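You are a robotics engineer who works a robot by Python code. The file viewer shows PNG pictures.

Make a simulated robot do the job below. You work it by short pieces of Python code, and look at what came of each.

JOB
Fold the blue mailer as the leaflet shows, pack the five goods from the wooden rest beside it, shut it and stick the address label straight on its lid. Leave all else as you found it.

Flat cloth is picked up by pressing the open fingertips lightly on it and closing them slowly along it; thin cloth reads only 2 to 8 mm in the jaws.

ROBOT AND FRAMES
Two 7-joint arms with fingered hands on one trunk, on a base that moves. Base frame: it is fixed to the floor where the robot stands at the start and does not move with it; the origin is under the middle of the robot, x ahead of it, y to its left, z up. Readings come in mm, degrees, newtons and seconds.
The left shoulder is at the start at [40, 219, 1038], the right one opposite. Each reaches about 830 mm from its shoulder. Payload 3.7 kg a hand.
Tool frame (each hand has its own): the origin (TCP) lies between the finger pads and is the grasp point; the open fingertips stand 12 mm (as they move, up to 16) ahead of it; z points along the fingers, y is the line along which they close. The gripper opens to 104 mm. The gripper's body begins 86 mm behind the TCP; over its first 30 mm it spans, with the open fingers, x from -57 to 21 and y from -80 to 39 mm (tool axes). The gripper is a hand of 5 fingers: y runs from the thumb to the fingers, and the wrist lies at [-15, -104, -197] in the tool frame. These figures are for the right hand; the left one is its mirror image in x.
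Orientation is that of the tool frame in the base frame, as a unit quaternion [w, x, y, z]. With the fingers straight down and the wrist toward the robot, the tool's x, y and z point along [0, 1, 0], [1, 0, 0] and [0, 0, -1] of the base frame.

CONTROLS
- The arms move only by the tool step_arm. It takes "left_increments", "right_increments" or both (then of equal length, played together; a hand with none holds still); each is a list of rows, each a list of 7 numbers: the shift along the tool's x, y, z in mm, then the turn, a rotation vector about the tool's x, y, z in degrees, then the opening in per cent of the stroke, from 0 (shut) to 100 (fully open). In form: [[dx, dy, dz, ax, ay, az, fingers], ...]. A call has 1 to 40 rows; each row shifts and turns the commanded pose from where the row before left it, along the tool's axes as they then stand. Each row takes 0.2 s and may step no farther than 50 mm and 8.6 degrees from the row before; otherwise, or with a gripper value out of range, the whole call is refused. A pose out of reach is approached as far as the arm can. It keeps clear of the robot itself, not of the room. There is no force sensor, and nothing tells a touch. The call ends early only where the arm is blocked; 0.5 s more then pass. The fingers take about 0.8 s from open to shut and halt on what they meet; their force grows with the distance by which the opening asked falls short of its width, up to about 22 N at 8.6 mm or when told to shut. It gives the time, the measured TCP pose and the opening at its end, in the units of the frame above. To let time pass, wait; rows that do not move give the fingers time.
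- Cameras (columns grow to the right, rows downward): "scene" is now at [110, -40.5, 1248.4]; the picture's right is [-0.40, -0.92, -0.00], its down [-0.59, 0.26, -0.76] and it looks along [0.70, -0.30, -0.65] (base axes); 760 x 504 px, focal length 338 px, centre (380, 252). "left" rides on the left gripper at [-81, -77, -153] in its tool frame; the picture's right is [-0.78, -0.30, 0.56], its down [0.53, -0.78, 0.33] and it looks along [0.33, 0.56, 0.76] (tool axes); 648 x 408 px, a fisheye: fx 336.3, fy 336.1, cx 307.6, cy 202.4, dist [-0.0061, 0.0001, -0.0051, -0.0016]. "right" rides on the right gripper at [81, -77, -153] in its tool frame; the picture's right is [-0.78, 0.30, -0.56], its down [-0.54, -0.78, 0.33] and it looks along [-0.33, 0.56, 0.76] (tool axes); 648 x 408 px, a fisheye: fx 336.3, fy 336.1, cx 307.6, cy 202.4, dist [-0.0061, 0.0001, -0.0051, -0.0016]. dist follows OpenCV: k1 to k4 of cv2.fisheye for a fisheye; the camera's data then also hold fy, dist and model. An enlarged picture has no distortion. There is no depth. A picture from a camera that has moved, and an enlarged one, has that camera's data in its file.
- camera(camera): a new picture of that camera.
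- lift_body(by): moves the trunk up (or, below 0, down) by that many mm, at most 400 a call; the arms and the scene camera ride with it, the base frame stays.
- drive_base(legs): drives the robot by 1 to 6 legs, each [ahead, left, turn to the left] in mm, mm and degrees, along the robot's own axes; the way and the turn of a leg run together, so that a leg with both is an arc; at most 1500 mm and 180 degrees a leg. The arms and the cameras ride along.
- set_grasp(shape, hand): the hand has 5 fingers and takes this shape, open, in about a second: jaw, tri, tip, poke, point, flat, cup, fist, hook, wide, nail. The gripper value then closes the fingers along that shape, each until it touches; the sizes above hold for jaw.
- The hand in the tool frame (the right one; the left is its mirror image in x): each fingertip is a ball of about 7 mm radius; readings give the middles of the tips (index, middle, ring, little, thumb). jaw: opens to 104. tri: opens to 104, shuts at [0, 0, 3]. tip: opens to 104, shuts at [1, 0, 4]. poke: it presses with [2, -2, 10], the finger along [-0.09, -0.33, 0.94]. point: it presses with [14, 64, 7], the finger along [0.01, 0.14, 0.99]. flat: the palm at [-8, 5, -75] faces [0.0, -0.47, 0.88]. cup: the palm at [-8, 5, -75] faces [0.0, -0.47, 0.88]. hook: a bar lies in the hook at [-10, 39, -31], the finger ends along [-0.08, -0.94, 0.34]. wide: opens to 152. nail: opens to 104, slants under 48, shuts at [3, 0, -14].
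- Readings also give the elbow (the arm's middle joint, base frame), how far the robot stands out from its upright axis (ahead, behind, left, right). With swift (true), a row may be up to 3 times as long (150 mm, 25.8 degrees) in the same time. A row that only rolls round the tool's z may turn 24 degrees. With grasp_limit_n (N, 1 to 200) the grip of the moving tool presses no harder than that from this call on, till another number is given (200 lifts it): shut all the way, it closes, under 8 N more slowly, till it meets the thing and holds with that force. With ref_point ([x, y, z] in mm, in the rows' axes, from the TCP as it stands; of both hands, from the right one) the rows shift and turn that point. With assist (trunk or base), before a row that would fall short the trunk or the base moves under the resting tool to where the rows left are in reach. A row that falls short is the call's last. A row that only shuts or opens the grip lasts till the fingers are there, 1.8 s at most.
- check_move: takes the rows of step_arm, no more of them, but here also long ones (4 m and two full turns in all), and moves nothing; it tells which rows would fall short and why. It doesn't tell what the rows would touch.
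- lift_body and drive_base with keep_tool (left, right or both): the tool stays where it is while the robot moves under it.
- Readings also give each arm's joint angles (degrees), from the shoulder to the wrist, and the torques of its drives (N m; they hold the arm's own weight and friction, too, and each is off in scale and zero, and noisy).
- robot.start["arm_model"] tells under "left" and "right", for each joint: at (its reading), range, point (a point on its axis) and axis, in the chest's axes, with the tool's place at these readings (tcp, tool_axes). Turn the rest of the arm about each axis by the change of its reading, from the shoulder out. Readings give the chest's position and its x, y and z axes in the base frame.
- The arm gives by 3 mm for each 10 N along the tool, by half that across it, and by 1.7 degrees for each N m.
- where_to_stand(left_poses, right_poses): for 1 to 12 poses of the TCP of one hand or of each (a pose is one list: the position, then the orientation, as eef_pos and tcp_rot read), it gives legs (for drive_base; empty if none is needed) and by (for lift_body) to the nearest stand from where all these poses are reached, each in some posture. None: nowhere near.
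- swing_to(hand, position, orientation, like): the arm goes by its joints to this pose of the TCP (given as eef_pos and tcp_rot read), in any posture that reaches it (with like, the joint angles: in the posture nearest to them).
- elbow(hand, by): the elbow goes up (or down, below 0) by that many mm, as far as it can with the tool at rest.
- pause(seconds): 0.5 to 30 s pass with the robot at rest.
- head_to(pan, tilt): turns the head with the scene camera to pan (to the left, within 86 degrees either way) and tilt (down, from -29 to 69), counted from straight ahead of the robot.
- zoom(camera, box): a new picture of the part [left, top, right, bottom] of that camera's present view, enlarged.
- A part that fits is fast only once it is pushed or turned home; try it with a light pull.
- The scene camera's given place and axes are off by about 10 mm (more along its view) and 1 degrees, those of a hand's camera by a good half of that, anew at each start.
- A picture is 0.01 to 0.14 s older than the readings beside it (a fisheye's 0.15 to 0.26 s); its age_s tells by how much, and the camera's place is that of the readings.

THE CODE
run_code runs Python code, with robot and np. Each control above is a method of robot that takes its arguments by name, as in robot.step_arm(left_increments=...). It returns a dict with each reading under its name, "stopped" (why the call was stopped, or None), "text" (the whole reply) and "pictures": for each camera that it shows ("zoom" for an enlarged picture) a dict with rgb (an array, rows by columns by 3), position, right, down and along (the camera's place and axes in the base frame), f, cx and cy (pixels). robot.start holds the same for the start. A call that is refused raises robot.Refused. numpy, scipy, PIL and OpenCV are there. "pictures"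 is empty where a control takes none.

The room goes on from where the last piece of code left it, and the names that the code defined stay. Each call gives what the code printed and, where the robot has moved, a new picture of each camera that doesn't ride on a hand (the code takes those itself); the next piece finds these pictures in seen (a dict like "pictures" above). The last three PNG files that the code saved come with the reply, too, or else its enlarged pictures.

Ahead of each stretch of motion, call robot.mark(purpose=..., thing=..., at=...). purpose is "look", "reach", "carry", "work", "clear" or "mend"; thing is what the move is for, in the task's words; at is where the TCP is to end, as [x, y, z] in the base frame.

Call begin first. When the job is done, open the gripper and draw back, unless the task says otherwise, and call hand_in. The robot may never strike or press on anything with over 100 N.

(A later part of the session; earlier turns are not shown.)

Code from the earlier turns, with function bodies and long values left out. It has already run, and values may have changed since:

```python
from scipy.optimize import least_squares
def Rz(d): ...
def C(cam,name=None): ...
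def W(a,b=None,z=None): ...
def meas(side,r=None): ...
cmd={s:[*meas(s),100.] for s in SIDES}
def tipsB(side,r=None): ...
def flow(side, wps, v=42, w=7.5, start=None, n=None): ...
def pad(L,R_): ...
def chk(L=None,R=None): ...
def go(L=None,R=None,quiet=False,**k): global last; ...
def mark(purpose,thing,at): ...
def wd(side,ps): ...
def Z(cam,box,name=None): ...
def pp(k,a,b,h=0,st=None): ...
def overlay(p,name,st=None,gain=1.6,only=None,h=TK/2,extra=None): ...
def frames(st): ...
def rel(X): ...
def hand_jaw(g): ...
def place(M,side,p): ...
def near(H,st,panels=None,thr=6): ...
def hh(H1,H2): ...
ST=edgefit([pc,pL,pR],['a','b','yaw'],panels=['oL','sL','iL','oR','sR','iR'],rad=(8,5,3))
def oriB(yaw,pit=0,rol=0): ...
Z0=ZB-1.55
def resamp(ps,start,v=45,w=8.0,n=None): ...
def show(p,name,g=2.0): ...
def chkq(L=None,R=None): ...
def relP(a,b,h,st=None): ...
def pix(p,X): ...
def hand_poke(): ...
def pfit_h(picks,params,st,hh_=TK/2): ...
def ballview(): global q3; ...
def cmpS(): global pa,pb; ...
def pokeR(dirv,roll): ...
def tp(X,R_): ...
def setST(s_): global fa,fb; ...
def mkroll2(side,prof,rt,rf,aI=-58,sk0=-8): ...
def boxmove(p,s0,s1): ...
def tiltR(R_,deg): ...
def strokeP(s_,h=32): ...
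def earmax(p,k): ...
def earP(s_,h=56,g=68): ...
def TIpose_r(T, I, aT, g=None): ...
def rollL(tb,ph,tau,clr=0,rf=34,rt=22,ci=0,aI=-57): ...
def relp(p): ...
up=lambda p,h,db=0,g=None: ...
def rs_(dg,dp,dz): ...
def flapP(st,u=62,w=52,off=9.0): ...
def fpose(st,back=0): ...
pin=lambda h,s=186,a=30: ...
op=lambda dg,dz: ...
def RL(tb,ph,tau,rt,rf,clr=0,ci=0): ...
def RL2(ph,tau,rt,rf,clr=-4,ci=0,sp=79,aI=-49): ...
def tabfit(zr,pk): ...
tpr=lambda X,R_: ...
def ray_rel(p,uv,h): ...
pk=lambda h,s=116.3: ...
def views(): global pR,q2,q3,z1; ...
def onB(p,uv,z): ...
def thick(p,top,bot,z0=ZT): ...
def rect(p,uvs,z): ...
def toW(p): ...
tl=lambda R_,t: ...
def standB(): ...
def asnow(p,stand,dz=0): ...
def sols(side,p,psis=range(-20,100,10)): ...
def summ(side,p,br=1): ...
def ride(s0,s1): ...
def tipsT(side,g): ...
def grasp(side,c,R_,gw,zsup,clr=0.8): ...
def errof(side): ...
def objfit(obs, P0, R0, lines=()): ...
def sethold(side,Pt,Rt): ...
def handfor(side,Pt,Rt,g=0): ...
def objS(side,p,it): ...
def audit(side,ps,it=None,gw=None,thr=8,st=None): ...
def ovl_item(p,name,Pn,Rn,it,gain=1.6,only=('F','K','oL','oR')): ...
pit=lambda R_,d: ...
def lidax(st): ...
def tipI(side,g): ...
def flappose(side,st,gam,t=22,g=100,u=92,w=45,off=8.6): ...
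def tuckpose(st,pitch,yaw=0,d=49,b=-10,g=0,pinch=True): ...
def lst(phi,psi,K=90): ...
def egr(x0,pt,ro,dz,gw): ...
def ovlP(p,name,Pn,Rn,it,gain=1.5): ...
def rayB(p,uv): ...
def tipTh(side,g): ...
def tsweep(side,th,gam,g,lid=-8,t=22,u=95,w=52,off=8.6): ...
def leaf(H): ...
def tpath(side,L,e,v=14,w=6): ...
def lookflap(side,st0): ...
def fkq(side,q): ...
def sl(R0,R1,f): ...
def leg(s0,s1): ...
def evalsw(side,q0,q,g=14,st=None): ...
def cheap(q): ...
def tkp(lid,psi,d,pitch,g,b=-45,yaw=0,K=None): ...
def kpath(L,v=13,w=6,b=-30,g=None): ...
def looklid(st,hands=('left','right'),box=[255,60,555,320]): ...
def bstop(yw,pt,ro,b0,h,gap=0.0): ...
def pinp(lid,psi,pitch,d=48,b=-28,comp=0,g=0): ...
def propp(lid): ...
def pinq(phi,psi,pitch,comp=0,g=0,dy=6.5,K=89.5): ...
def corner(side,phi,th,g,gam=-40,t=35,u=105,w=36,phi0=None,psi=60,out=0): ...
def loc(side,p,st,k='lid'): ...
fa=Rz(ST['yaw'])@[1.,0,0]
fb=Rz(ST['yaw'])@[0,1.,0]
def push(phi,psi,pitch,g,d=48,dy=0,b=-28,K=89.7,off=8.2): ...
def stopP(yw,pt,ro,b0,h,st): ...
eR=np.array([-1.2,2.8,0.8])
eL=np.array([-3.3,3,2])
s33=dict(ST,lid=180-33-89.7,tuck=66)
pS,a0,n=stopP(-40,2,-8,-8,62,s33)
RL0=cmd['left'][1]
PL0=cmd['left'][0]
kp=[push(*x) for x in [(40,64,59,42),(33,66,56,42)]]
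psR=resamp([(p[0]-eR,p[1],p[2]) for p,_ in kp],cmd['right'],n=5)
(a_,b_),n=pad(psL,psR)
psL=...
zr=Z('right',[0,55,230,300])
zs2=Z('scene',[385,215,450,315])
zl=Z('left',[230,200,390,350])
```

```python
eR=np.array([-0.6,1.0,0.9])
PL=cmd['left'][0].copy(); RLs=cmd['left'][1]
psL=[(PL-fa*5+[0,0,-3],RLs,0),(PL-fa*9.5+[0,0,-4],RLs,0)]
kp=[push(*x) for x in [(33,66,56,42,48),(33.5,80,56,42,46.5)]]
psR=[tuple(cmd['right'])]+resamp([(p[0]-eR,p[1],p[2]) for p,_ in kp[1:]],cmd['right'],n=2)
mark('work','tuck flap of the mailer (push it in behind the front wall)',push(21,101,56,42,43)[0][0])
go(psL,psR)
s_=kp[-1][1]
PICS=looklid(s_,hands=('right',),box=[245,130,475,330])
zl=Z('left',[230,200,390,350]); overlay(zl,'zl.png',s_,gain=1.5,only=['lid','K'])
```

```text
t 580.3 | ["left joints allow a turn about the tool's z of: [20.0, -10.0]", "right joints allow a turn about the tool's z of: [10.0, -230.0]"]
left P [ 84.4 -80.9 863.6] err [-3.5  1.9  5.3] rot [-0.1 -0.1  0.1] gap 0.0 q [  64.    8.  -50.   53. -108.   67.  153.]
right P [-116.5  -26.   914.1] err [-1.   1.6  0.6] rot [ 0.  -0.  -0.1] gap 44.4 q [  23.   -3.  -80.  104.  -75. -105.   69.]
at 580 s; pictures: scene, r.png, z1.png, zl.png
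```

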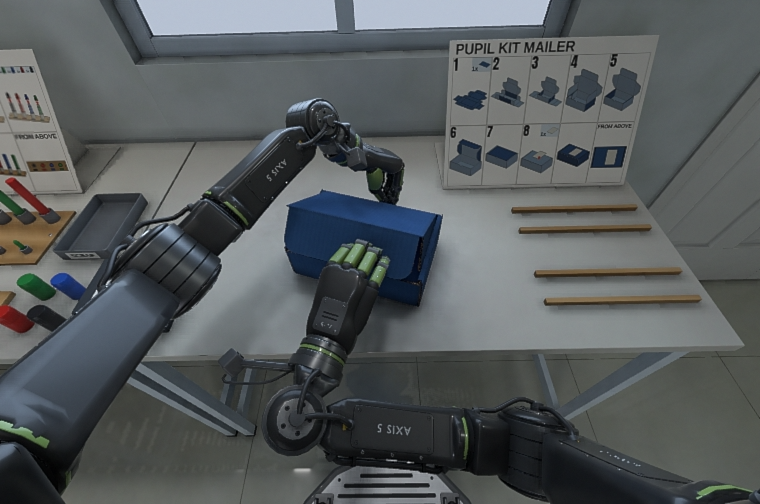

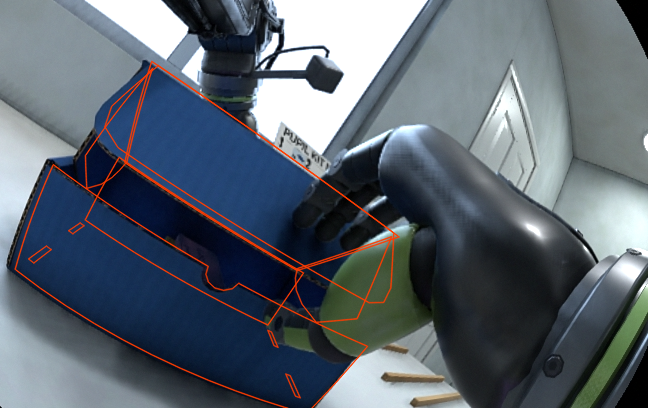

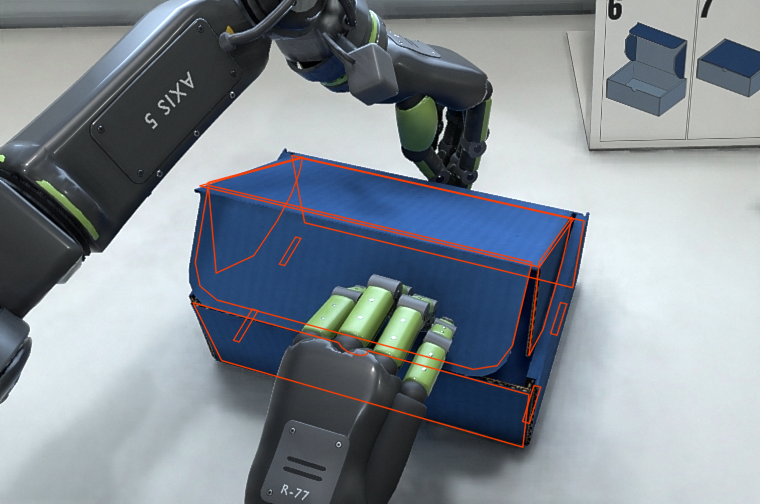

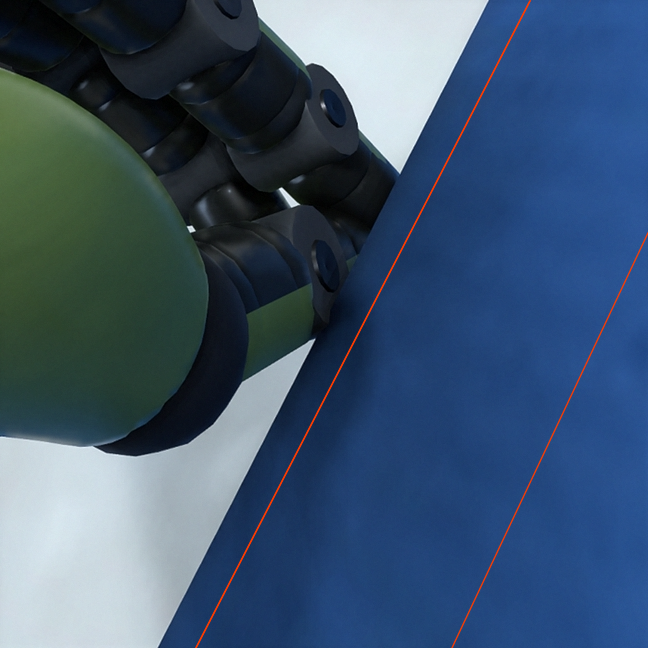

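```python
def pfit2(picks,lines,params,st):
    def res(x):
        s=dict(st); s.update(zip(params,x)); o=[]
        for p,k,a,b,h,u,v in picks:
            if k=='tuck' and a>340: a=a+s.get('dLt',0)
            X=pp(k,a,b,h,s); o+=list((pix(p,X)-[u,v])/p['f']*np.linalg.norm(W(*X)-np.array(p['position'])))
        for p,k,A_,B_,h,u,v in lines:
            e=s.get('dLt',0) if k=='tuck' and A_[0]>340 else 0
            X=pp(k,A_[0]+e,A_[1],h,s); a=pix(p,X); b=pix(p,pp(k,B_[0]+e,B_[1],h,s)); t=(b-a)/np.linalg.norm(b-a)
            o.append((t[0]*(v-a[1])-t[1]*(u-a[0]))/p['f']*np.linalg.norm(W(*X)-np.array(p['position'])))
        return np.r_[o,0.02*(x-x0)]
    x0=np.array([st.get(k,0) for k in params],float); so=least_squares(res,x0,loss='soft_l1',f_scale=2)
    s=dict(st); s.update(zip(params,so.x)); print({k:round(float(s[k]),1) for k in params},np.round(so.fun[:-len(params)],0)); return s
zr=Z('right',[0,50,230,300]); show(zr,'zr.png',2.0)
zs2=Z('scene',[385,205,455,315]); show(zs2,'zs2.png',2.0)
zs=Z('scene',[275,180,350,285]); show(zs,'zs.png',2.0)
```

```text
at 580 s; pictures: zr.png, zs2.png, zs.png
```

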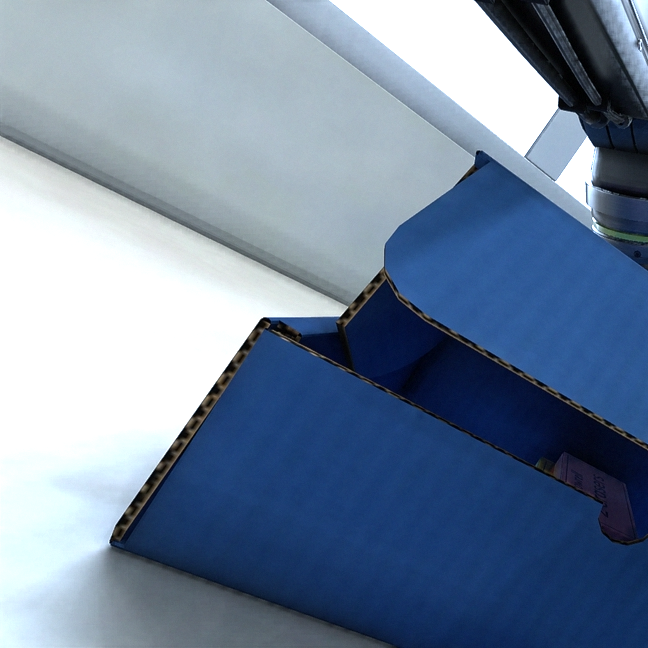

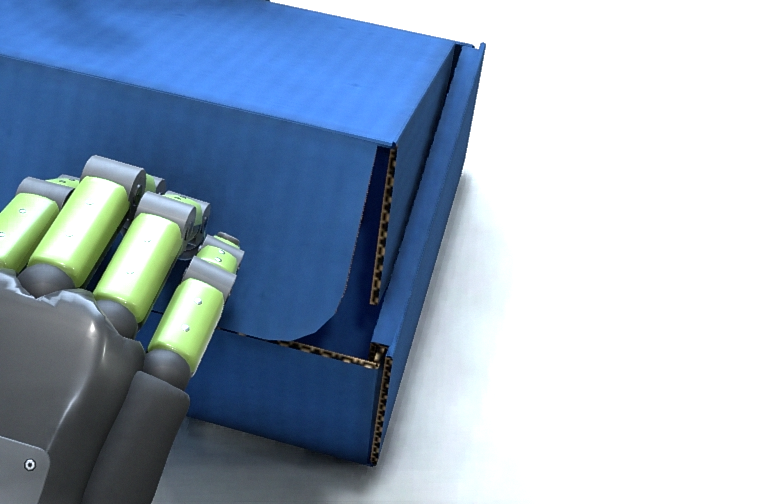

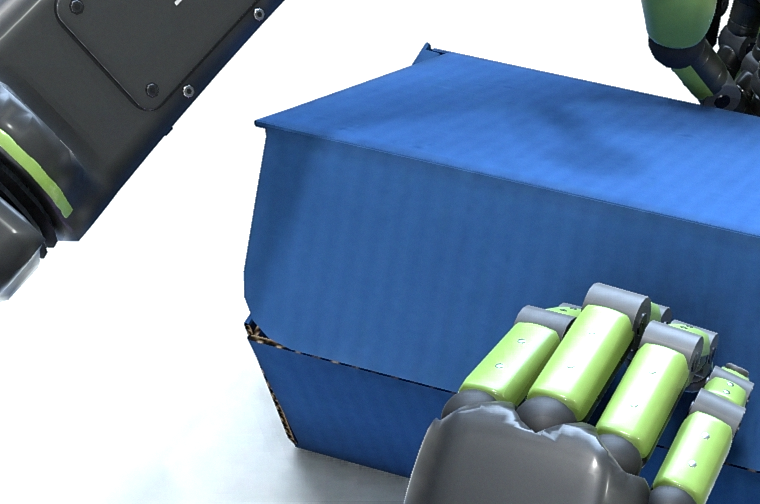

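```python
o_=-1.55
picks=[(zr,'lid',310.5,111.8,o_,479,151),(zr,'F',-157.3,120.4,o_,267,330),(zr,'F',-79.2,120,o_,116,545),(zr,'tuck',361.4,106.8,o_,386,245),(zr,'tuck',381.75,87,o_,425,313),(zr,'F',-157.3,10.6,o_,603,503),
 (zs2,'lid',310.5,-111.8,o_,396,145),(zs2,'lid',156.3,-111.8,o_,455,44),(zs2,'F',-157.3,-120.4,o_,381,368),(zs2,'F',-79.2,-120,o_,370,465),(zs2,'tuck',381.75,-87,o_,275,341),
 (zs,'lid',310.5,111.8,o_,256,123),(zs,'lid',156.3,111.8,o_,446,54),(zs,'F',-157.3,120.4,o_,251,339),(zs,'F',-79.2,120,o_,297,446),(zs,'tuck',381.75,87,o_,290,349)]
ln=[(zr,'tuck',(381.75,87),(381.75,0),o_,640,440),(zr,'tuck',(381.75,87),(381.75,0),o_,520,369),(zl,'lid',(156.3,60),(156.3,-40),o_,400,172),(zl,'lid',(156.3,60),(156.3,-40),o_,200,565)]
st=pfit2(picks,ln,['a','b','yaw','lid','tuck','F','dLt'],dict(s_,a=-5))
R_,t_=frames(st)['tuck']; print(((np.array(tipsB('right'))-t_)@R_).round(1))
def relS(X,s): return (Rz(-s['yaw'])@(np.array(X,float)-[s['a'],s['b'],Z0])).round(1)
print('tip',relS(pp('tuck',381.75+st['dLt'],0,o_,st),st),'Ftop in',relS(pp('F',-157.3,20,1.55,st),st))
```

```text
{'a': -5.0, 'b': -35.9, 'yaw': -18.6, 'lid': 59.3, 'tuck': 77.8, 'F': 86.6, 'dLt': 0.1} [ 1.  2.  1. -1.  4.  1.  5. -4. -1.  1.  1. -1. -3. -1. -3. -2. -3. -0. -4.  1. -2. -1.  0.  0.  1. -1. -3.  1.  0.  3. -1.  0. -1. -1. -0. -1.]
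[[352.6 -21.3 -10.8]
 [352.6 -37.4 -11.4]
 [353.1 -53.5 -15.4]
 [351.9 -69.4 -28.4]
 [410.4 -25.7  -2.7]]
tip [-102.5    0.   105.5] Ftop in [-82.2  20.   78.1]
at 580 s; pictures: none, as the robot has not moved
```

```python
ST.update({k:float(st[k]) for k in ['a','b','yaw','lid','tuck','F']})
fa=Rz(ST['yaw'])@[1.,0,0]; fb=Rz(ST['yaw'])@[0,1.,0]
eR=errof('right')
def pq(phi,psi,d,ex,pitch=56):
    p,s=push(phi,psi,pitch,42,d,dy=-1,b=-29.5,off=11); print('tip',relS(pp('tuck',381.75,0,o_,s),s),end=' '); return (p[0]-eR+fa*ex,p[1],42),s
print(pq(31,77.8,42,0)[0][0],cmd['right'][0])
kp=[pq(32,90,41,0.8),pq(32,100,40,1.6),pq(31,106.5,39.5,2.2)]
psR=resamp([p for p,_ in kp],cmd['right'],v=6); print(len(psR),chkq(None,psR))
go(None,psR)
s_=kp[-1][1]
zr=Z('right',[0,30,260,300]); overlay(zr,'zr.png',s_,gain=2.0,only=['lid','tuck','F'],h=-1.55)
z1=Z('scene',[270,175,460,320]); overlay(z1,'z1.png',s_,gain=1.8,only=['lid','tuck','F'],h=-1.55)
```

```text
tip [-102.5   -0.   105.7] [-115.7  -28.   913.2] [-115.6  -27.5  913.5]
tip [-90.3   0.   99.2] tip [-79.3   0.   93.4] tip [-71.9  -0.   88. ] 4 check 4 : every row is in reach
t 581.6 | ["right joints allow a turn about the tool's z of: [10.0, -230.0]"]
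left P [ 85.5 -79.2 864.2] err [-2.4  3.6  5.9] rot [-0.1  0.2  0.1] gap 0.0 q [  64.    8.  -50.   53. -108.   67.  153.]
right P [-99.4 -33.4 902.1] err [-1.1  0.5  1.3] rot [-0.  -0.3  0. ] gap 43.1 q [  22.   -2.  -77.  102.  -75. -100.   72.]
at 582 s; pictures: scene, zr.png, z1.png
```

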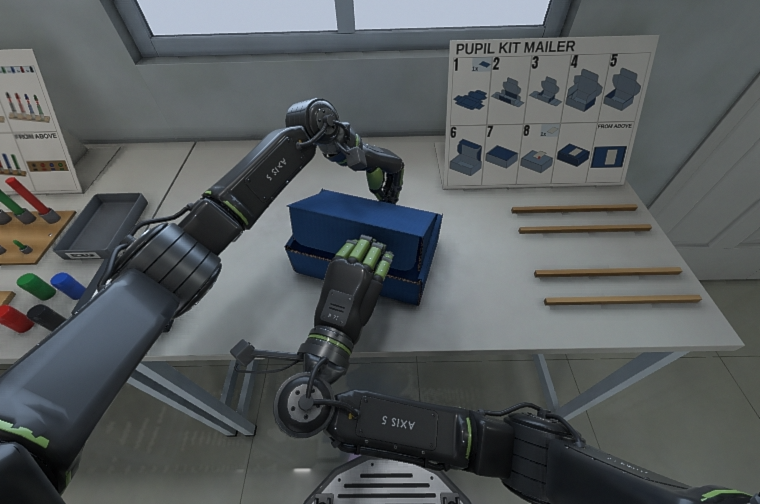

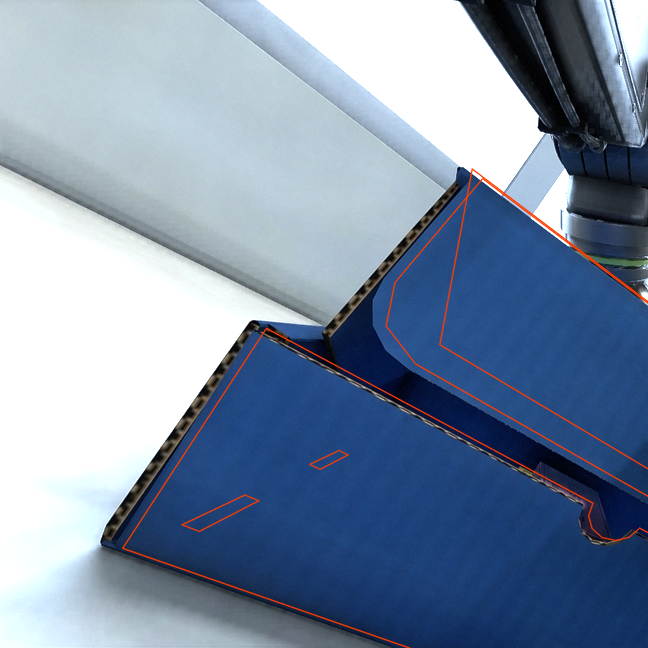

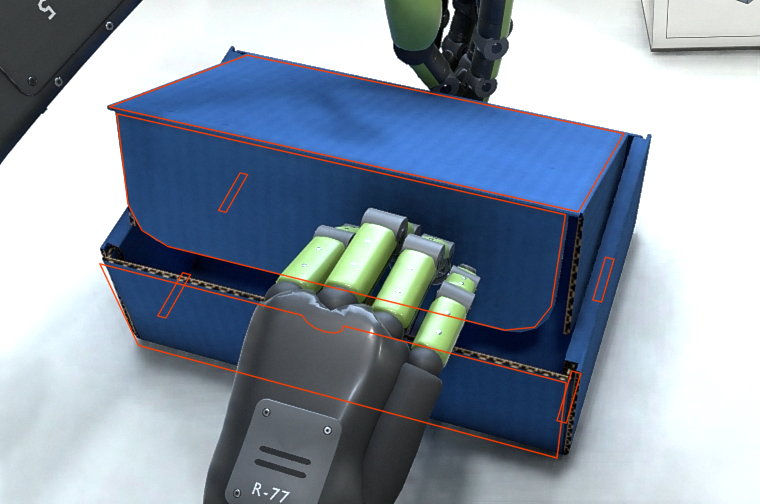

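```python
kp=[pq(26.5,104,39.5,2.0),pq(22,101,39.5,1.8),pq(19,98,39.5,1.5)]
psR=resamp([p for p,_ in kp],cmd['right'],v=7); print(len(psR),chkq(None,psR))
go(None,psR)
s_=kp[-1][1]
zr=Z('right',[0,30,260,300]); overlay(zr,'zr.png',s_,gain=2.0,only=['lid','tuck','F'],h=-1.55)
z1=Z('scene',[270,175,460,320]); overlay(z1,'z1.png',s_,gain=1.8,only=['lid','tuck','F'],h=-1.55)
```

```text
tip [-75.4   0.   76.7] tip [-78.5   0.   65.3] tip [-81.3  -0.   57.7] 5 check 5 : every row is in reach
t 583.1 | ["right joints allow a turn about the tool's z of: [10.0, -210.0]"]
left P [ 85.5 -79.4 864.1] err [-2.4  3.4  5.8] rot [-0.1  0.2  0.1] gap 0.0 q [  64.    8.  -50.   53. -108.   67.  153.]
right P [-109.2  -28.   870.9] err [0.5 2.1 0.5] rot [-0.  -0.  -0.1] gap 43.7 q [  19.   -2.  -78.   98.  -77. -100.   77.]
at 583 s; pictures: scene, zr.png, z1.png
```

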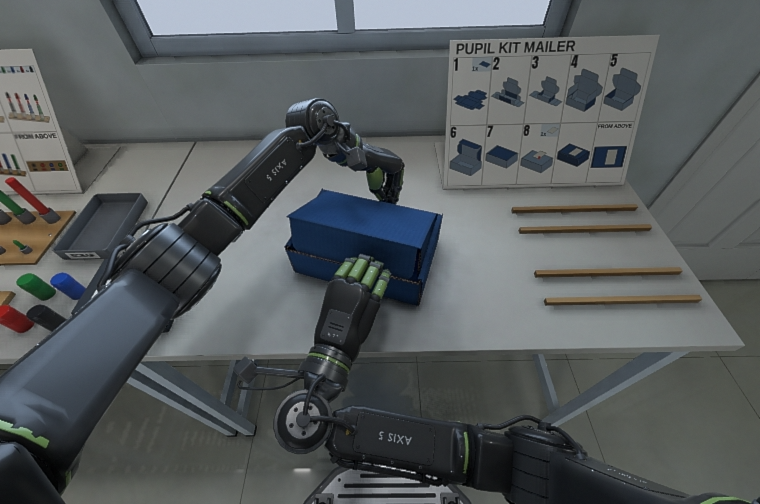

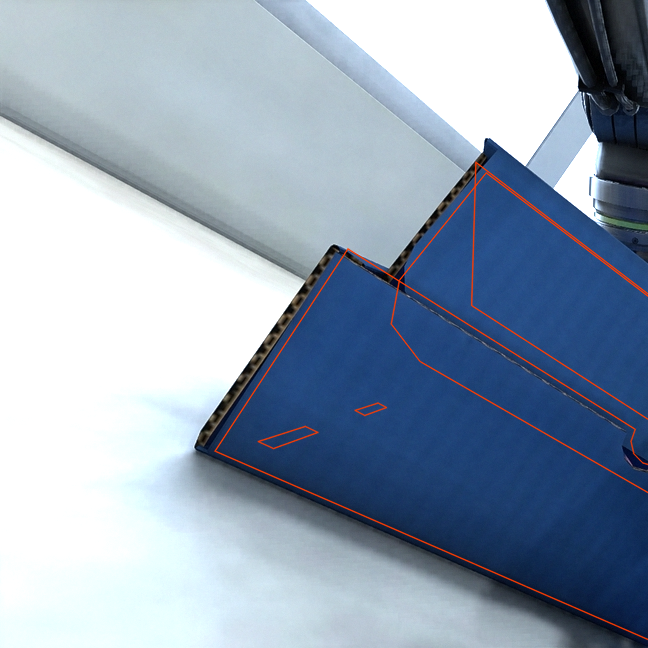

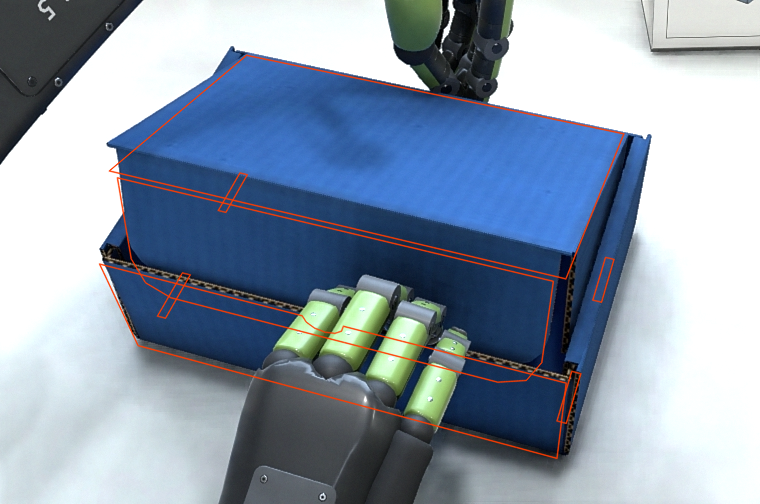

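```python
picks=[(z1,'lid',310.5,111.8,o_,108,144),(z1,'lid',310.5,-111.8,o_,573,254),(z1,'lid',156.3,-111.8,o_,627,134),(z1,'F',-157.3,120.4,o_,105,258),(z1,'F',-157.3,-120.4,o_,568,382),(z1,'F',-79.2,-120,o_,562,455),(z1,'F',-79.2,120,o_,139,341),
 (zr,'lid',310.5,111.8,o_,487,139),(zr,'F',-157.3,120.4,o_,338,253),(zr,'F',-79.2,120,o_,200,452)]
st=pfit2(picks,[],['a','b','yaw','lid','F'],dict(s_,lid=66))
ST.update({k:float(st[k]) for k in ['a','b','yaw','lid','F']}); ST['tuck']=100; phi0=180-ST['K']-ST['lid']
fa=Rz(ST['yaw'])@[1.,0,0]; fb=Rz(ST['yaw'])@[0,1.,0]
def lidpress(side,phi,u,b,R_,gap=0.0):
    s=dict(ST,lid=180-phi-ST['K'],tuck=90+phi*0.43); X=pp('lid',156.3+u,b,0,s); n=-lidax(s)[2]
    for e in np.arange(30,0,-0.5):
        p=(X+n*e,R_,0); nr=near(place(hand_jaw(0),side,p),s,thr=gap,panels=['lid'])
        if nr: return p,s,nr[0]
for pt in (25,35,45):
    RP=oriB(0,pt)
    for ph in (phi0,0):
        p,s,nr=lidpress('right',ph,118,-15,RP,2); print(pt,round(ph),p[0].round(0),nr,summ('right',p,-1),hh(place(hand_jaw(0),'right',p),place(hand_jaw(0),'left',cmd['left'])))
```

```text
{'a': -4.5, 'b': -35.9, 'yaw': -18.7, 'lid': 66.6, 'F': 87.6} [-0.  1. -2. -0. -2. -1. -2.  1. -1. -1. -3.  1. -1.  2.  4.  1.  5. -2.  7. -1.]
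25 24 [-29. -43. 944.] (1.8, 'lid', 'thumb', [278, -15], 'out') psi 10..30 e.g. 20 [33, -10, -51, 106, -39, -105, 51] (-18, 'index', 'cam')
25 0 [-46. -38. 896.] (1.8, 'lid', 'thumb', [280, -15], 'out') psi 0..40 e.g. 20 [28, -8, -56, 105, -41, -103, 57] (25, 'palm', 'cam')
35 24 [-29. -43. 945.] (1.8, 'lid', 'thumb', [305, -15], 'out') psi 0..40 e.g. 20 [29, -9, -55, 106, -49, -99, 53] (-7, 'index', 'cam')
35 0 [-46. -38. 897.] (1.8, 'lid', 'thumb', [279, -15], 'out') psi 0..40 e.g. 20 [25, -6, -60, 104, -52, -97, 61] (36, 'index', 'cam')
45 24 [-27. -44. 950.] (1.8, 'lid', 'thumb', [310, -14], 'out') psi 0..50 e.g. 30 [33, -3, -64, 105, -53, -99, 62] (-3, 'index', 'cam')
45 0 [-46. -38. 898.] (1.5, 'lid', 'thumb', [278, -15], 'out') psi -10..50 e.g. 20 [22, -4, -63, 102, -62, -92, 66] (49, 'index', 'cam')
at 583 s; pictures: none, as the robot has not moved
```

```python
RLs=cmd['left'][1]; PL=cmd['left'][0].copy(); eL=np.array([-2.5,3,4.5])
pa,sa,nr=lidpress('left',phi0,122,-5,RLs,5); print(pa[0],nr)
psL=flow('left',[(PL+fa*4+[0,0,30],RLs,0),(relP(55,-5,135),RLs,0),(pa[0]-eL+fa*14+[0,0,12],RLs,0),(pa[0]-eL,RLs,0)],v=32)
HRn=place(hand_jaw(42),'right',(*meas('right'),42))
for p in psL:
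    H=place(hand_jaw(0),'left',(p[0]+eL,p[1],0)); print(p[0].round(0),[x[:3] for x in near(H,ST,thr=30)[:1]],hh(H,HRn))
pz=[lidpress('left',ph,122,-5,RLs,0)[0] for ph in (18,12,6,0)]; print([p[0].round(1) for p in pz])
chk(psL+[(p[0]-eL,RLs,0) for p in pz])
```

```text
[-29.1 -32.8 946.2] (4.9, 'lid', 'thumb', [283, 0], 'out')
[ 92. -84. 889.] [(11.1, 'K', 'thumb')] (133, 'cam', 'index')
[ 79. -76. 913.] [(24.4, 'lid', 'thumb')] (146, 'cam', 'index')
[ 54. -62. 933.] [] (129, 'thumb', 'index')
[ 27. -52. 945.] [] (107, 'thumb', 'index')
[ -3. -43. 953.] [(25.2, 'lid', 'thumb')] (82, 'thumb', 'index')
[-27. -36. 942.] [(4.9, 'lid', 'thumb')] (55, 'thumb', 'index')
[array([-36.5, -30.3, 930.4]), array([-41.1, -28.7, 918. ]), array([-44.4, -27.6, 904.6]), array([-46.3, -27. , 893.4])]
check 10 : every row is in reach
left fingertips at the last pose, as now bent (base frame): [[569.0, -451.0, 889.0], [585.0, -443.0, 888.0], [602.0, -438.0, 888.0], [618.0, -433.0, 898.0], [574.0, -442.0, 890.0]]
at 583 s; pictures: scene
```

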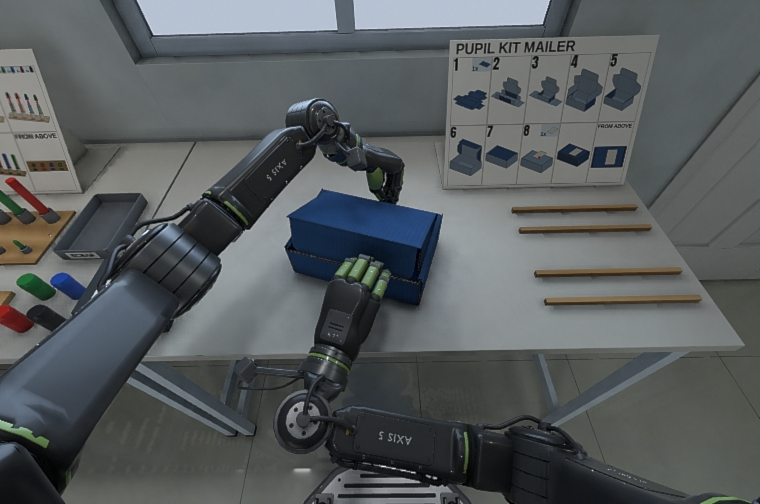

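```python
pz=[lidpress('left',ph,122,-5,RLs,2)[0] for ph in (21,17,14,11)]
psL2=psL+[(p[0]-eL,RLs,0) for p in pz]
PR=cmd['right'][0].copy(); RRs=cmd['right'][1]
psR=[tuple(cmd['right'])]*len(psL)+[(PR-fa*5+[0,0,1],RRs,42),(PR-fa*16+[0,0,3],RRs,42),(PR-fa*30-fb*6+[0,0,6],RRs,42),(PR-fa*42-fb*14+[0,0,10],RRs,42)]
print(chkq(psL2,psR))
mark('work','lid of the mailer (press it shut)',lidpress('left',0,122,-5,RLs,0)[0][0])
go(psL2,psR)
s_=dict(ST,lid=180-89.7-11,tuck=94)
zr=Z('right',[0,30,330,330]); overlay(zr,'zr.png',s_,gain=2.0,only=['lid','F'],h=-1.55)
z1=Z('scene',[270,175,460,320]); overlay(z1,'z1.png',s_,gain=1.8,only=['lid','F'],h=-1.55)
```

```text
check 10 : every row is in reach
t 585.6 | ["left joints allow a turn about the tool's z of: [340.0, -20.0]", "right joints allow a turn about the tool's z of: [10.0, -240.0]"]
left P [-41.7 -28.3 915.6] err [-2.8  3.3  2.7] rot [-0.1  0.1  0.2] gap 0.0 q [  45.   18.  -31.  100. -120.   90.  172.]
right P [-153.6  -28.5  879.2] err [ 0.3  1.3 -1.2] rot [ 0.   0.1 -0.2] gap 43.7 q [  15.   -2.  -81.  103.  -82. -103.   73.]
at 586 s; pictures: scene, zr.png, z1.png
```

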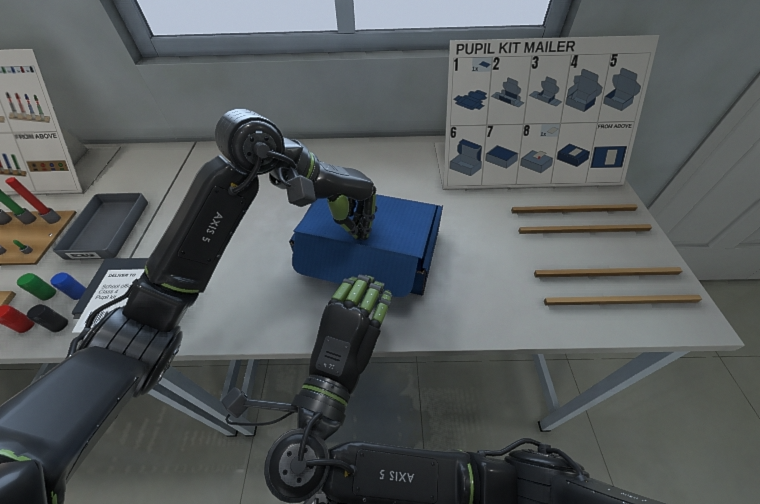

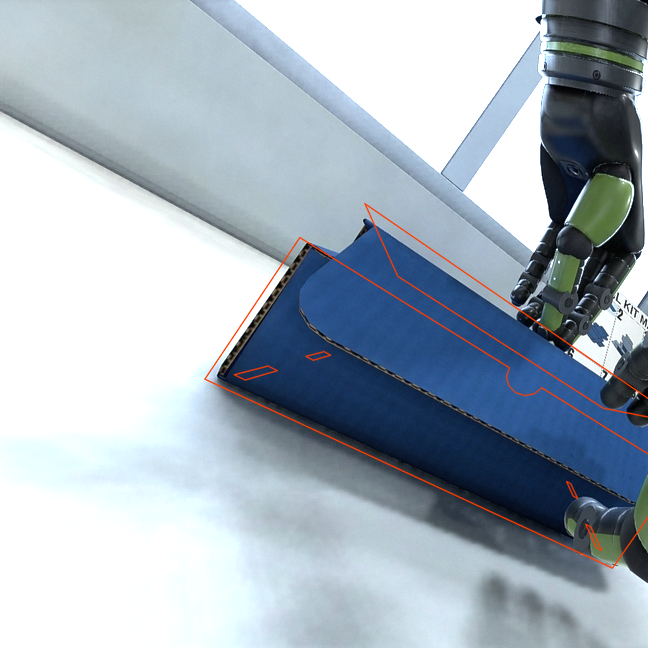

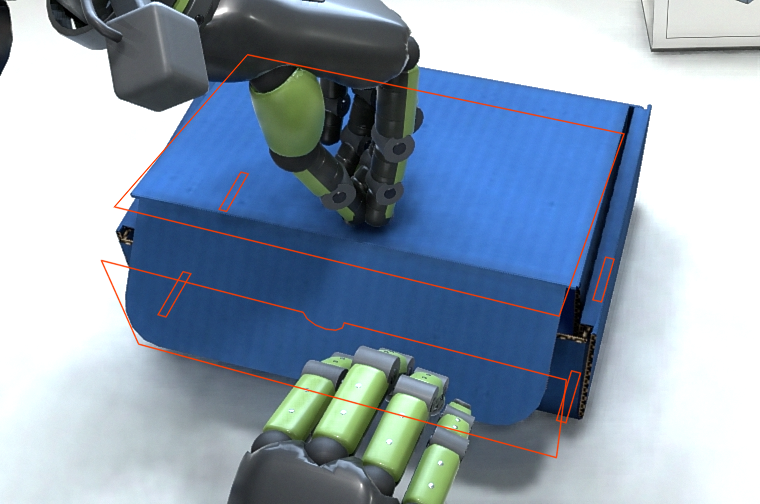

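```python
picks=[(z1,'lid',310.5,111.8,o_,132,196),(z1,'lid',310.5,-111.8,o_,579,288),(z1,'lid',156.3,-111.8,o_,629,105),(z1,'F',-157.3,120.4,o_,120,238),(z1,'F',-157.3,-120.4,o_,586,341),(z1,'F',-79.2,-120,o_,580,417),(z1,'tuck',381.75,-87,o_,497,428),(z1,'tuck',381.75,87,o_,160,350),
 (zr,'lid',310.5,111.8,o_,366,219),(zr,'F',-157.3,120.4,o_,311,250),(zr,'F',-79.2,120,o_,222,378),(zr,'tuck',381.75,87,o_,318,337)]
st=pfit2(picks,[],['a','b','yaw','lid','tuck'],dict(s_,a=15,tuck=65))
ST.update({k:float(st[k]) for k in ['a','b','yaw','lid','tuck']})
fa=Rz(ST['yaw'])@[1.,0,0]; fb=Rz(ST['yaw'])@[0,1.,0]
R_,t_=frames(ST)['lid']; print(((np.array(tipsB('left'))-t_)@R_).round(1)-[156.3,0,0])
def fcorner(phi,psi,pitch,g,d=38,b=-40,off=10,K=89.7,dy=0):
    st=dict(ST,K=K,lid=180-phi-K,tuck=psi); R_=oriB(dy,pitch,0)
    return (pp('tuck',310.5+d,b,-off,st)-R_@tipTh('right',g),R_,g),st
for ph,ps_,pt in [(50,55,36),(40,62,38),(33,70,40),(33,90,42),(31.5,106,44),(27,105,48),(23,104,52)]:
    p,s=fcorner(ph,ps_,pt,40); print(ph,ps_,p[0].round(0),loc('right',p,s)[:3].tolist(),[x[:3] for x in near(place(hand_jaw(40),'right',p),s,thr=10)[:3]],summ('right',p,-1))
```

```text
{'a': 13.1, 'b': -40.5, 'yaw': -16.2, 'lid': 81.7, 'tuck': 54.9} [ 0.  1. -3.  0. -3. -1. -1.  2. -2. -0. -5.  2. -2. -1. -1. -1.  2.  2.  4. -3.  4. -1.  5.  1.]
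[[140.  -12.  -12. ]
 [130.    3.  -12.6]
 [116.3  13.7 -15.2]
 [106.5  25.1 -26.8]
 [140.4  -0.8 -13.1]]
50 55 [ -33.  -69. 1023.] [[179.0, -34.0, -31.0], [179.0, -51.0, -31.0], [182.0, -68.0, -32.0]] [(0.6, 'tuck', 'thumb')] psi 10..30 e.g. 20 [35, -10, -49, 116, -46, -103, 39]
40 62 [-52. -63. 993.] [[168.0, -34.0, -26.0], [168.0, -51.0, -26.0], [171.0, -67.0, -28.0]] [(0.6, 'tuck', 'thumb')] psi 0..30 e.g. 20 [30, -8, -54, 117, -51, -102, 44]
33 70 [-61. -61. 969.] [[159.0, -34.0, -22.0], [159.0, -51.0, -22.0], [162.0, -67.0, -24.0]] [(0.6, 'tuck', 'thumb')] psi 0..30 e.g. 20 [26, -5, -58, 117, -54, -99, 49]
33 90 [-55. -62. 958.] [[148.0, -34.0, -16.0], [148.0, -51.0, -16.0], [151.0, -68.0, -18.0]] [(0.6, 'tuck', 'thumb'), (7.4, 'lid', 'middle'), (7.5, 'lid', 'index')] psi -10..40 e.g. 20 [24, -4, -58, 115, -56, -96, 51]
31.5 106 [-49. -64. 948.] [[138.0, -34.0, -15.0], [138.0, -51.0, -15.0], [141.0, -67.0, -17.0]] [(0.6, 'tuck', 'thumb'), (6.3, 'lid', 'middle'), (6.4, 'lid', 'index')] psi -10..50 e.g. 20 [23, -2, -59, 114, -58, -92, 54]
27 105 [-54. -63. 937.] [[138.0, -34.0, -15.0], [138.0, -51.0, -15.0], [141.0, -67.0, -17.0]] [(0.6, 'tuck', 'thumb'), (6.1, 'lid', 'middle'), (6.2, 'lid', 'index')] psi -10..50 e.g. 20 [21, -1, -61, 112, -63, -90, 59]
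23 104 [-58. -61. 928.] [[139.0, -34.0, -15.0], [139.0, -51.0, -15.0], [142.0, -68.0, -17.0]] [(0.6, 'tuck', 'thumb'), (6.1, 'lid', 'middle'), (6.2, 'lid', 'index')] psi -20..50 e.g. 20 [19, 1, -63, 110, -68, -88, 63]
at 586 s; pictures: none, as the robot has not moved
```

```python
CK=[(50,55,34),(40,62,36),(33,70,38),(33,90,39),(31.5,106,41),(27,105,45),(23,104,49)]
HRs=[place(hand_jaw(38),'right',fcorner(*x,38,b=-42)[0]) for x in CK]
s52=dict(ST,lid=180-52-89.7,tuck=50); s30=dict(ST,lid=180-30-89.7,tuck=100)
for yw,pt,ro in [(-40,2,-8),(-40,-5,-8),(-30,-5,-5),(-55,0,-5),(-70,0,0),(-55,-8,0),(-70,-8,0),(-85,0,5),(-40,-10,0),(-25,-8,-8)]:
  for b0 in (-8,20):
    p,a0,n=stopP(yw,pt,ro,b0,60,s30); H=place(hand_jaw(0),'left',p)
    print(yw,pt,ro,b0,a0,n[2:4],[x[:3] for x in near(H,s52,thr=40,panels=['lid']) if x[2] in('cam','wrist','palm')][:1],[hh(H,h)[0] for h in HRs[::2]],wd('left',[p]),summ('left',p,1)[-38:])
```

```text
-40 2 -8 -8 105.5 ('thumb', [156, 8]) [(4.5, 'lid', 'cam')] [1, 23, 24, 46] [586.] g. 30 [64, -1, -34, 41, -122, 70, 147]
-40 2 -8 20 105.5 ('thumb', [156, 36]) [(4.5, 'lid', 'cam')] [28, 43, 43, 61] [588.] .g. 30 [65, 1, -33, 39, -121, 71, 143]
-40 -5 -8 -8 102.0 ('thumb', [156, 4]) [(18.5, 'lid', 'cam')] [-6, 31, 33, 58] [599.] g. 30 [69, -5, -34, 31, -126, 74, 145]
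-40 -5 -8 20 102.0 ('thumb', [156, 32]) [(18.5, 'lid', 'cam')] [19, 45, 46, 68] [601.] g. 30 [70, -3, -33, 29, -124, 74, 142]
-30 -5 -5 -8 104.5 ('thumb', [156, 3]) [(15.1, 'lid', 'cam')] [-19, 25, 26, 52] [581.] g. 20 [62, -6, -26, 44, -143, 76, 158]
-30 -5 -5 20 104.5 ('thumb', [156, 31]) [(15.1, 'lid', 'cam')] [-3, 31, 32, 56] [582.] g. 20 [62, -4, -25, 43, -142, 76, 155]
-55 0 -5 -8 100.5 ('thumb', [156, 11]) [(3.5, 'lid', 'cam')] [19, 34, 35, 54] [604.] g. 30 [71, -5, -33, 25, -118, 74, 125]
-55 0 -5 20 100.5 ('thumb', [156, 39]) [(3.5, 'lid', 'cam')] [47, 57, 57, 73] [607.] g. 30 [72, -4, -33, 22, -116, 75, 121]
-70 0 0 -8 97.5 ('thumb', [156, 12]) [(-4.2, 'lid', 'cam')] [41, 48, 48, 62] [613.] none
-70 0 0 20 97.5 ('thumb', [156, 40]) [(-4.2, 'lid', 'cam')] [69, 74, 74, 85] [615.] none
-55 -8 0 -8 99.5 ('thumb', [156, 5]) [(6.8, 'lid', 'cam')] [-9, 17, 19, 43] [602.] g. 30 [71, -8, -34, 28, -128, 76, 130]
-55 -8 0 20 99.5 ('thumb', [156, 33]) [(6.8, 'lid', 'cam')] [19, 35, 36, 56] [603.] g. 30 [72, -5, -33, 26, -127, 77, 127]
-70 -8 0 -8 96.0 ('thumb', [156, 7]) [(6.9, 'lid', 'cam')] [18, 35, 36, 56] [618.] none
-70 -8 0 20 96.0 ('thumb', [156, 35]) [(6.9, 'lid', 'cam')] [46, 58, 59, 75] [619.] none
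-85 0 5 -8 96.5 ('index', [156, -33]) [(-12.3, 'lid', 'cam')] [68, 72, 71, 81] [622.] none
-85 0 5 20 96.5 ('index', [156, -5]) [(-12.3, 'lid', 'cam')] [96, 98, 97, 106] [624.] none
-40 -10 0 -8 102.0 ('thumb', [156, 1]) [(12.1, 'lid', 'cam')] [-23, 21, 22, 48] [593.] g. 30 [68, -7, -35, 36, -136, 76, 149]
-40 -10 0 20 102.0 ('thumb', [156, 29]) [(12.1, 'lid', 'cam')] [-9, 25, 26, 51] [593.] g. 30 [68, -4, -34, 36, -135, 76, 147]
-25 -8 -8 -8 103.5 ('thumb', [156, 1]) [(28.7, 'lid', 'cam')] [-5, 41, 42, 68] [588.] . 10 [63, -10, -16, 39, -152, 78, 160]
-25 -8 -8 20 103.5 ('thumb', [156, 29]) [(28.7, 'lid', 'cam')] [4, 45, 45, 70] [589.] g. 20 [65, -5, -24, 39, -142, 77, 160]
at 586 s; pictures: none, as the robot has not moved
```

```python
from scipy.optimize import brentq
def fhold(phi,pitch,g=36,u=140,b=-42,gap=0,dy=0,K=89.7):
    st=dict(ST,K=K,lid=180-phi-K); R_=oriB(dy,pitch,0)
    p=(pp('lid',156.3+u,b,-9-gap,st)-R_@np.array([-2.5,7.5+0.515*g,3.9]),R_,g)
    Th=p[0]+R_@tipTh('right',g)
    def f(ps):
        Rk,tk=frames(dict(st,tuck=ps))['tuck']; return (Rk.T@(Th-tk))[2]+10.5
    ps=brentq(f,10,140); st['tuck']=max(ps,52); Rk,tk=frames(dict(st,tuck=ps))['tuck']
    return p,st,ps,(Rk.T@(Th-tk))[0]-310.5
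HLn=place(hand_jaw(0),'left',(*meas('left'),0))
for b_ in (-42,-55,-65):
    p,s,ps_,d=fhold(8.5,26,b=b_); print(b_,hh(place(hand_jaw(36),'right',p),HLn),round(ps_),round(d))
for ph,pt in [(8.5,26),(20,26),(28,27),(33,28),(33,34),(32,40),(28,44),(24,46),(20,42),(10,38),(0,36)]:
    p,s,ps_,d=fhold(ph,pt,b=-50); H=place(hand_jaw(36),'right',p)
    o=[]
    for b0 in (-8,-20):
        q=stopP(-42,-3,-8,b0,60,s30)[0]; o.append(hh(H,place(hand_jaw(0),'left',q))[0])
    print(ph,pt,'psi',round(ps_),'d',round(d),'tip',relS(pp('tuck',381.75,0,o_,s),s),[x[:3] for x in near(H,s,thr=8,panels=['F','lid'])[:2]],o,summ('right',p,-1)[:14])
```

```text
-42 (-1, 'index', 'index') 51 34
-55 (10, 'index', 'index') 51 34
-65 (19, 'index', 'index') 51 34
8.5 26 psi 51 d 34 tip [-125.7    0.    52. ] [(0.0, 'lid', 'middle'), (0.3, 'lid', 'index')] [75, 72] psi -10..30 e.
20 26 psi 67 d 35 tip [-114.9    0.    78.7] [(0.0, 'lid', 'middle'), (0.2, 'lid', 'index')] [52, 48] psi 0..30 e.g.
28 27 psi 79 d 36 tip [-102.2    0.    94.8] [(0.0, 'lid', 'middle'), (0.2, 'lid', 'index')] [36, 30] psi 0..30 e.g.
33 28 psi 87 d 37 tip [-92.7  -0.  104.3] [(-0.0, 'lid', 'middle'), (0.1, 'lid', 'index')] [26, 20] psi 0..30 e.g.
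33 34 psi 95 d 38 tip [-85.1  -0.   99.2] [(-0.0, 'lid', 'middle'), (0.1, 'lid', 'index')] [29, 24] psi 0..30 e.g.
32 40 psi 100 d 39 tip [-78.8  -0.   93.2] [(-0.0, 'lid', 'middle'), (0.1, 'lid', 'index')] [35, 30] psi -10..40 e.
28 44 psi 100 d 39 tip [-79.5   0.   82.1] [(-0.0, 'lid', 'middle'), (0.1, 'lid', 'index')] [46, 42] psi -10..40 e.
24 46 psi 98 d 39 tip [-82.3   0.   71.8] [(-0.0, 'lid', 'middle'), (0.1, 'lid', 'index')] [56, 52] psi -20..40 e.
20 42 psi 88 d 37 tip [-93.   -0.   64.2] [(-0.0, 'lid', 'middle'), (0.1, 'lid', 'index')] [62, 58] psi -10..40 e.
10 38 psi 70 d 35 tip [-109.3   -0.    43. ] [(0.0, 'lid', 'middle'), (0.2, 'lid', 'index')] [80, 77] psi -20..40 e.
0 36 psi 53 d 34 tip [-118.9   -0.    21.3] [(0.0, 'lid', 'middle'), (0.3, 'lid', 'index')] [100, 97] psi -20..40 e.
at 586 s; pictures: none, as the robot has not moved
```

```python
bR=-59; eR=np.array([0,1.5,0]); eL=np.array([-2,4,5])
p1=fhold(8.5,25,b=bR,gap=14)[0]; p2=fhold(8.5,25,b=bR,gap=1.5)[0]
RRs=cmd['right'][1]
psR=flow('right',[(p1[0]-eR-fa*38-fb*3+[0,0,4],sl(RRs,p1[1],0.7),36),(p1[0]-eR-fa*4,p1[1],36),(p2[0]-eR,p2[1],36)],v=24,w=6.5)
for p in psR:
    H=place(hand_jaw(p[2]),'right',p); print(p[0].round(0),[x[:3] for x in near(H,ST,thr=20)[:2]],hh(H,HLn))
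pS,a0,n=stopP(-42,-3,-8,-25,60,s30); print(a0,n,wd('left',[pS]))
PL=cmd['left'][0].copy(); RL0=cmd['left'][1]
psL=flow('left',[(PL+fa*14+fb*3+[0,0,16],RL0,0),(relP(70,-14,124),sl(RL0,pS[1],0.7),0),(pS[0]-eL+fa*12+[0,0,34],pS[1],0),(pS[0]-eL+fa*6,pS[1],0),(pS[0]-eL-fa*5,pS[1],0)],v=36)
H2=place(hand_jaw(36),'right',p2)
for p in psL:
    H=place(hand_jaw(0),'left',(p[0]+eL,p[1],0)); print(p[0].round(0),[x[:3] for x in near(H,ST,thr=20)[:1]],hh(H,H2),wd('left',[p]))
print(chkq([tuple(cmd['left'])]*len(psR)+psL,psR))
```

```text
[-149.  -42.  898.] [] (68, 'index', 'thumb')
[-140.  -53.  910.] [] (62, 'index', 'index')
[-128.  -61.  917.] [] (53, 'index', 'index')
[-114.  -67.  919.] [] (41, 'index', 'index')
[-90. -72. 917.] [(15.2, 'lid', 'middle'), (15.4, 'lid', 'index')] (20, 'index', 'index')
[-82. -73. 903.] [(1.4, 'lid', 'middle'), (1.6, 'lid', 'index')] (15, 'index', 'index')
102.0 (0.2, 'K', 'thumb', [156, -9], 'out') [597.]
[-15. -34. 929.] [] (32, 'index', 'index') [453.]
[ 17. -45. 928.] [] (55, 'index', 'index') [488.]
[ 51. -60. 928.] [] (84, 'thumb', 'index') [526.]
[ 80. -76. 926.] [] (102, 'cam', 'palm') [561.]
[109. -94. 908.] [] (107, 'cam', 'palm') [596.]
[ 117. -100.  878.] [(17.1, 'K', 'thumb')] (93, 'cam', 'index') [609.]
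[101. -96. 857.] [(-4.7, 'K', 'thumb')] (67, 'cam', 'index') [595.]
check 13 : every row is in reach
at 588 s; pictures: scene
```

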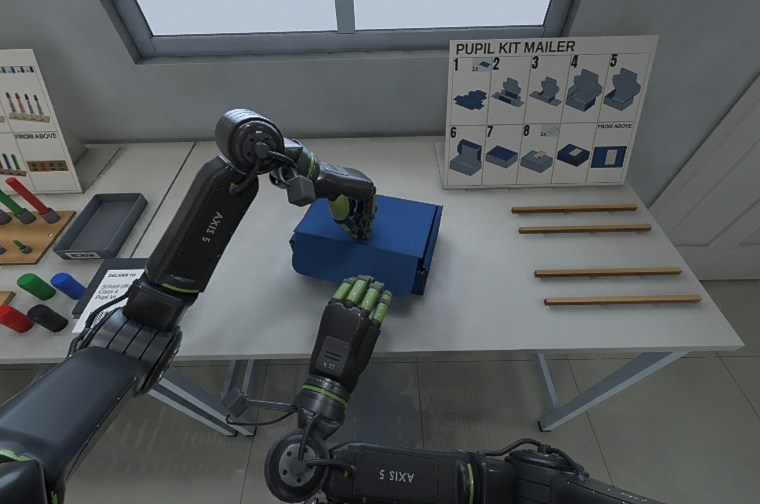

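```python
mark('mend','lid and tuck flap of the mailer (hold the lid, left hand back as a stop)',p2[0])
go(None,psR)
R_,t_=frames(ST)['lid']; print(((np.array(tipsB('right'))-t_)@R_).round(1)-[156.3,0,0])
z1=Z('scene',[270,175,460,320]); show(z1,'z1.png',1.8)
```

```text
t 590.3 | ["right joints allow a turn about the tool's z of: [20.0, -210.0]"]
left P [-41.5 -28.2 915.3] err [-2.6  3.4  2.4] rot [-0.1  0.1  0.2] gap 0.0 q [  45.   18.  -31.  100. -120.   90.  172.]
right P [-80.5 -72.4 901.6] err [ 1.5  0.8 -1.4] rot [-0.1 -0.   0.3] gap 38.4 q [  24.   -1.  -57.  118.  -41. -106.   52.]
[[138.4 -50.4  -9.4]
 [137.4 -68.1  -8.2]
 [138.9 -84.3 -12.8]
 [144.5 -99.8 -24. ]
 [182.6 -56.5  19.5]]
at 590 s; pictures: scene, z1.png
```

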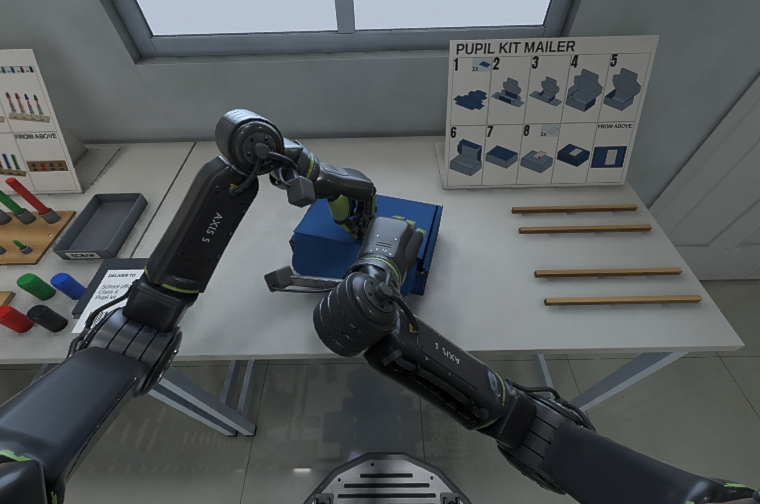

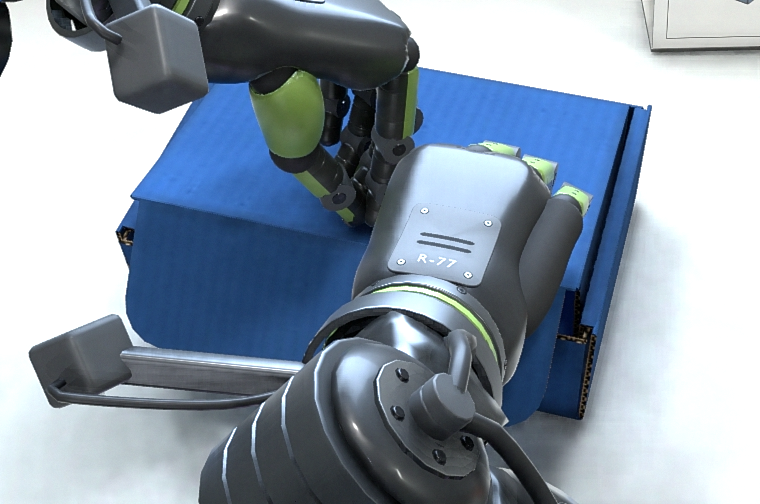

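```python
go(psL)
pL=C('left'); overlay(pL,'l.png',ST,gain=1.5,only=['lid','K'],h=-1.55)
pR=C('right'); overlay(pR,'r.png',ST,gain=1.8,only=['lid','tuck','F'],h=-1.55)
zl=Z('left',[230,200,390,350]); overlay(zl,'zl.png',ST,gain=1.5,only=['lid','K'],h=-1.55)
print(rel(meas('left')[0]))
```

```text
t 594.1 | ["left joints allow a turn about the tool's z of: [10.0, -10.0]"]
left P [ 96.5 -93.1 862.3] err [-4.7  2.5  5. ] rot [-0.2 -0.3  0.2] gap 0.0 q [  67.    0.  -47.   42. -114.   70.  152.]
right P [-81.8 -74.9 902.7] err [ 0.2 -1.7 -0.3] rot [-0.1  0.   0.2] gap 38.0 q [  24.   -1.  -57.  119.  -41. -106.   52.]
[ 94.8 -27.2 862.3]
at 595 s; pictures: scene, l.png, r.png, zl.png
```

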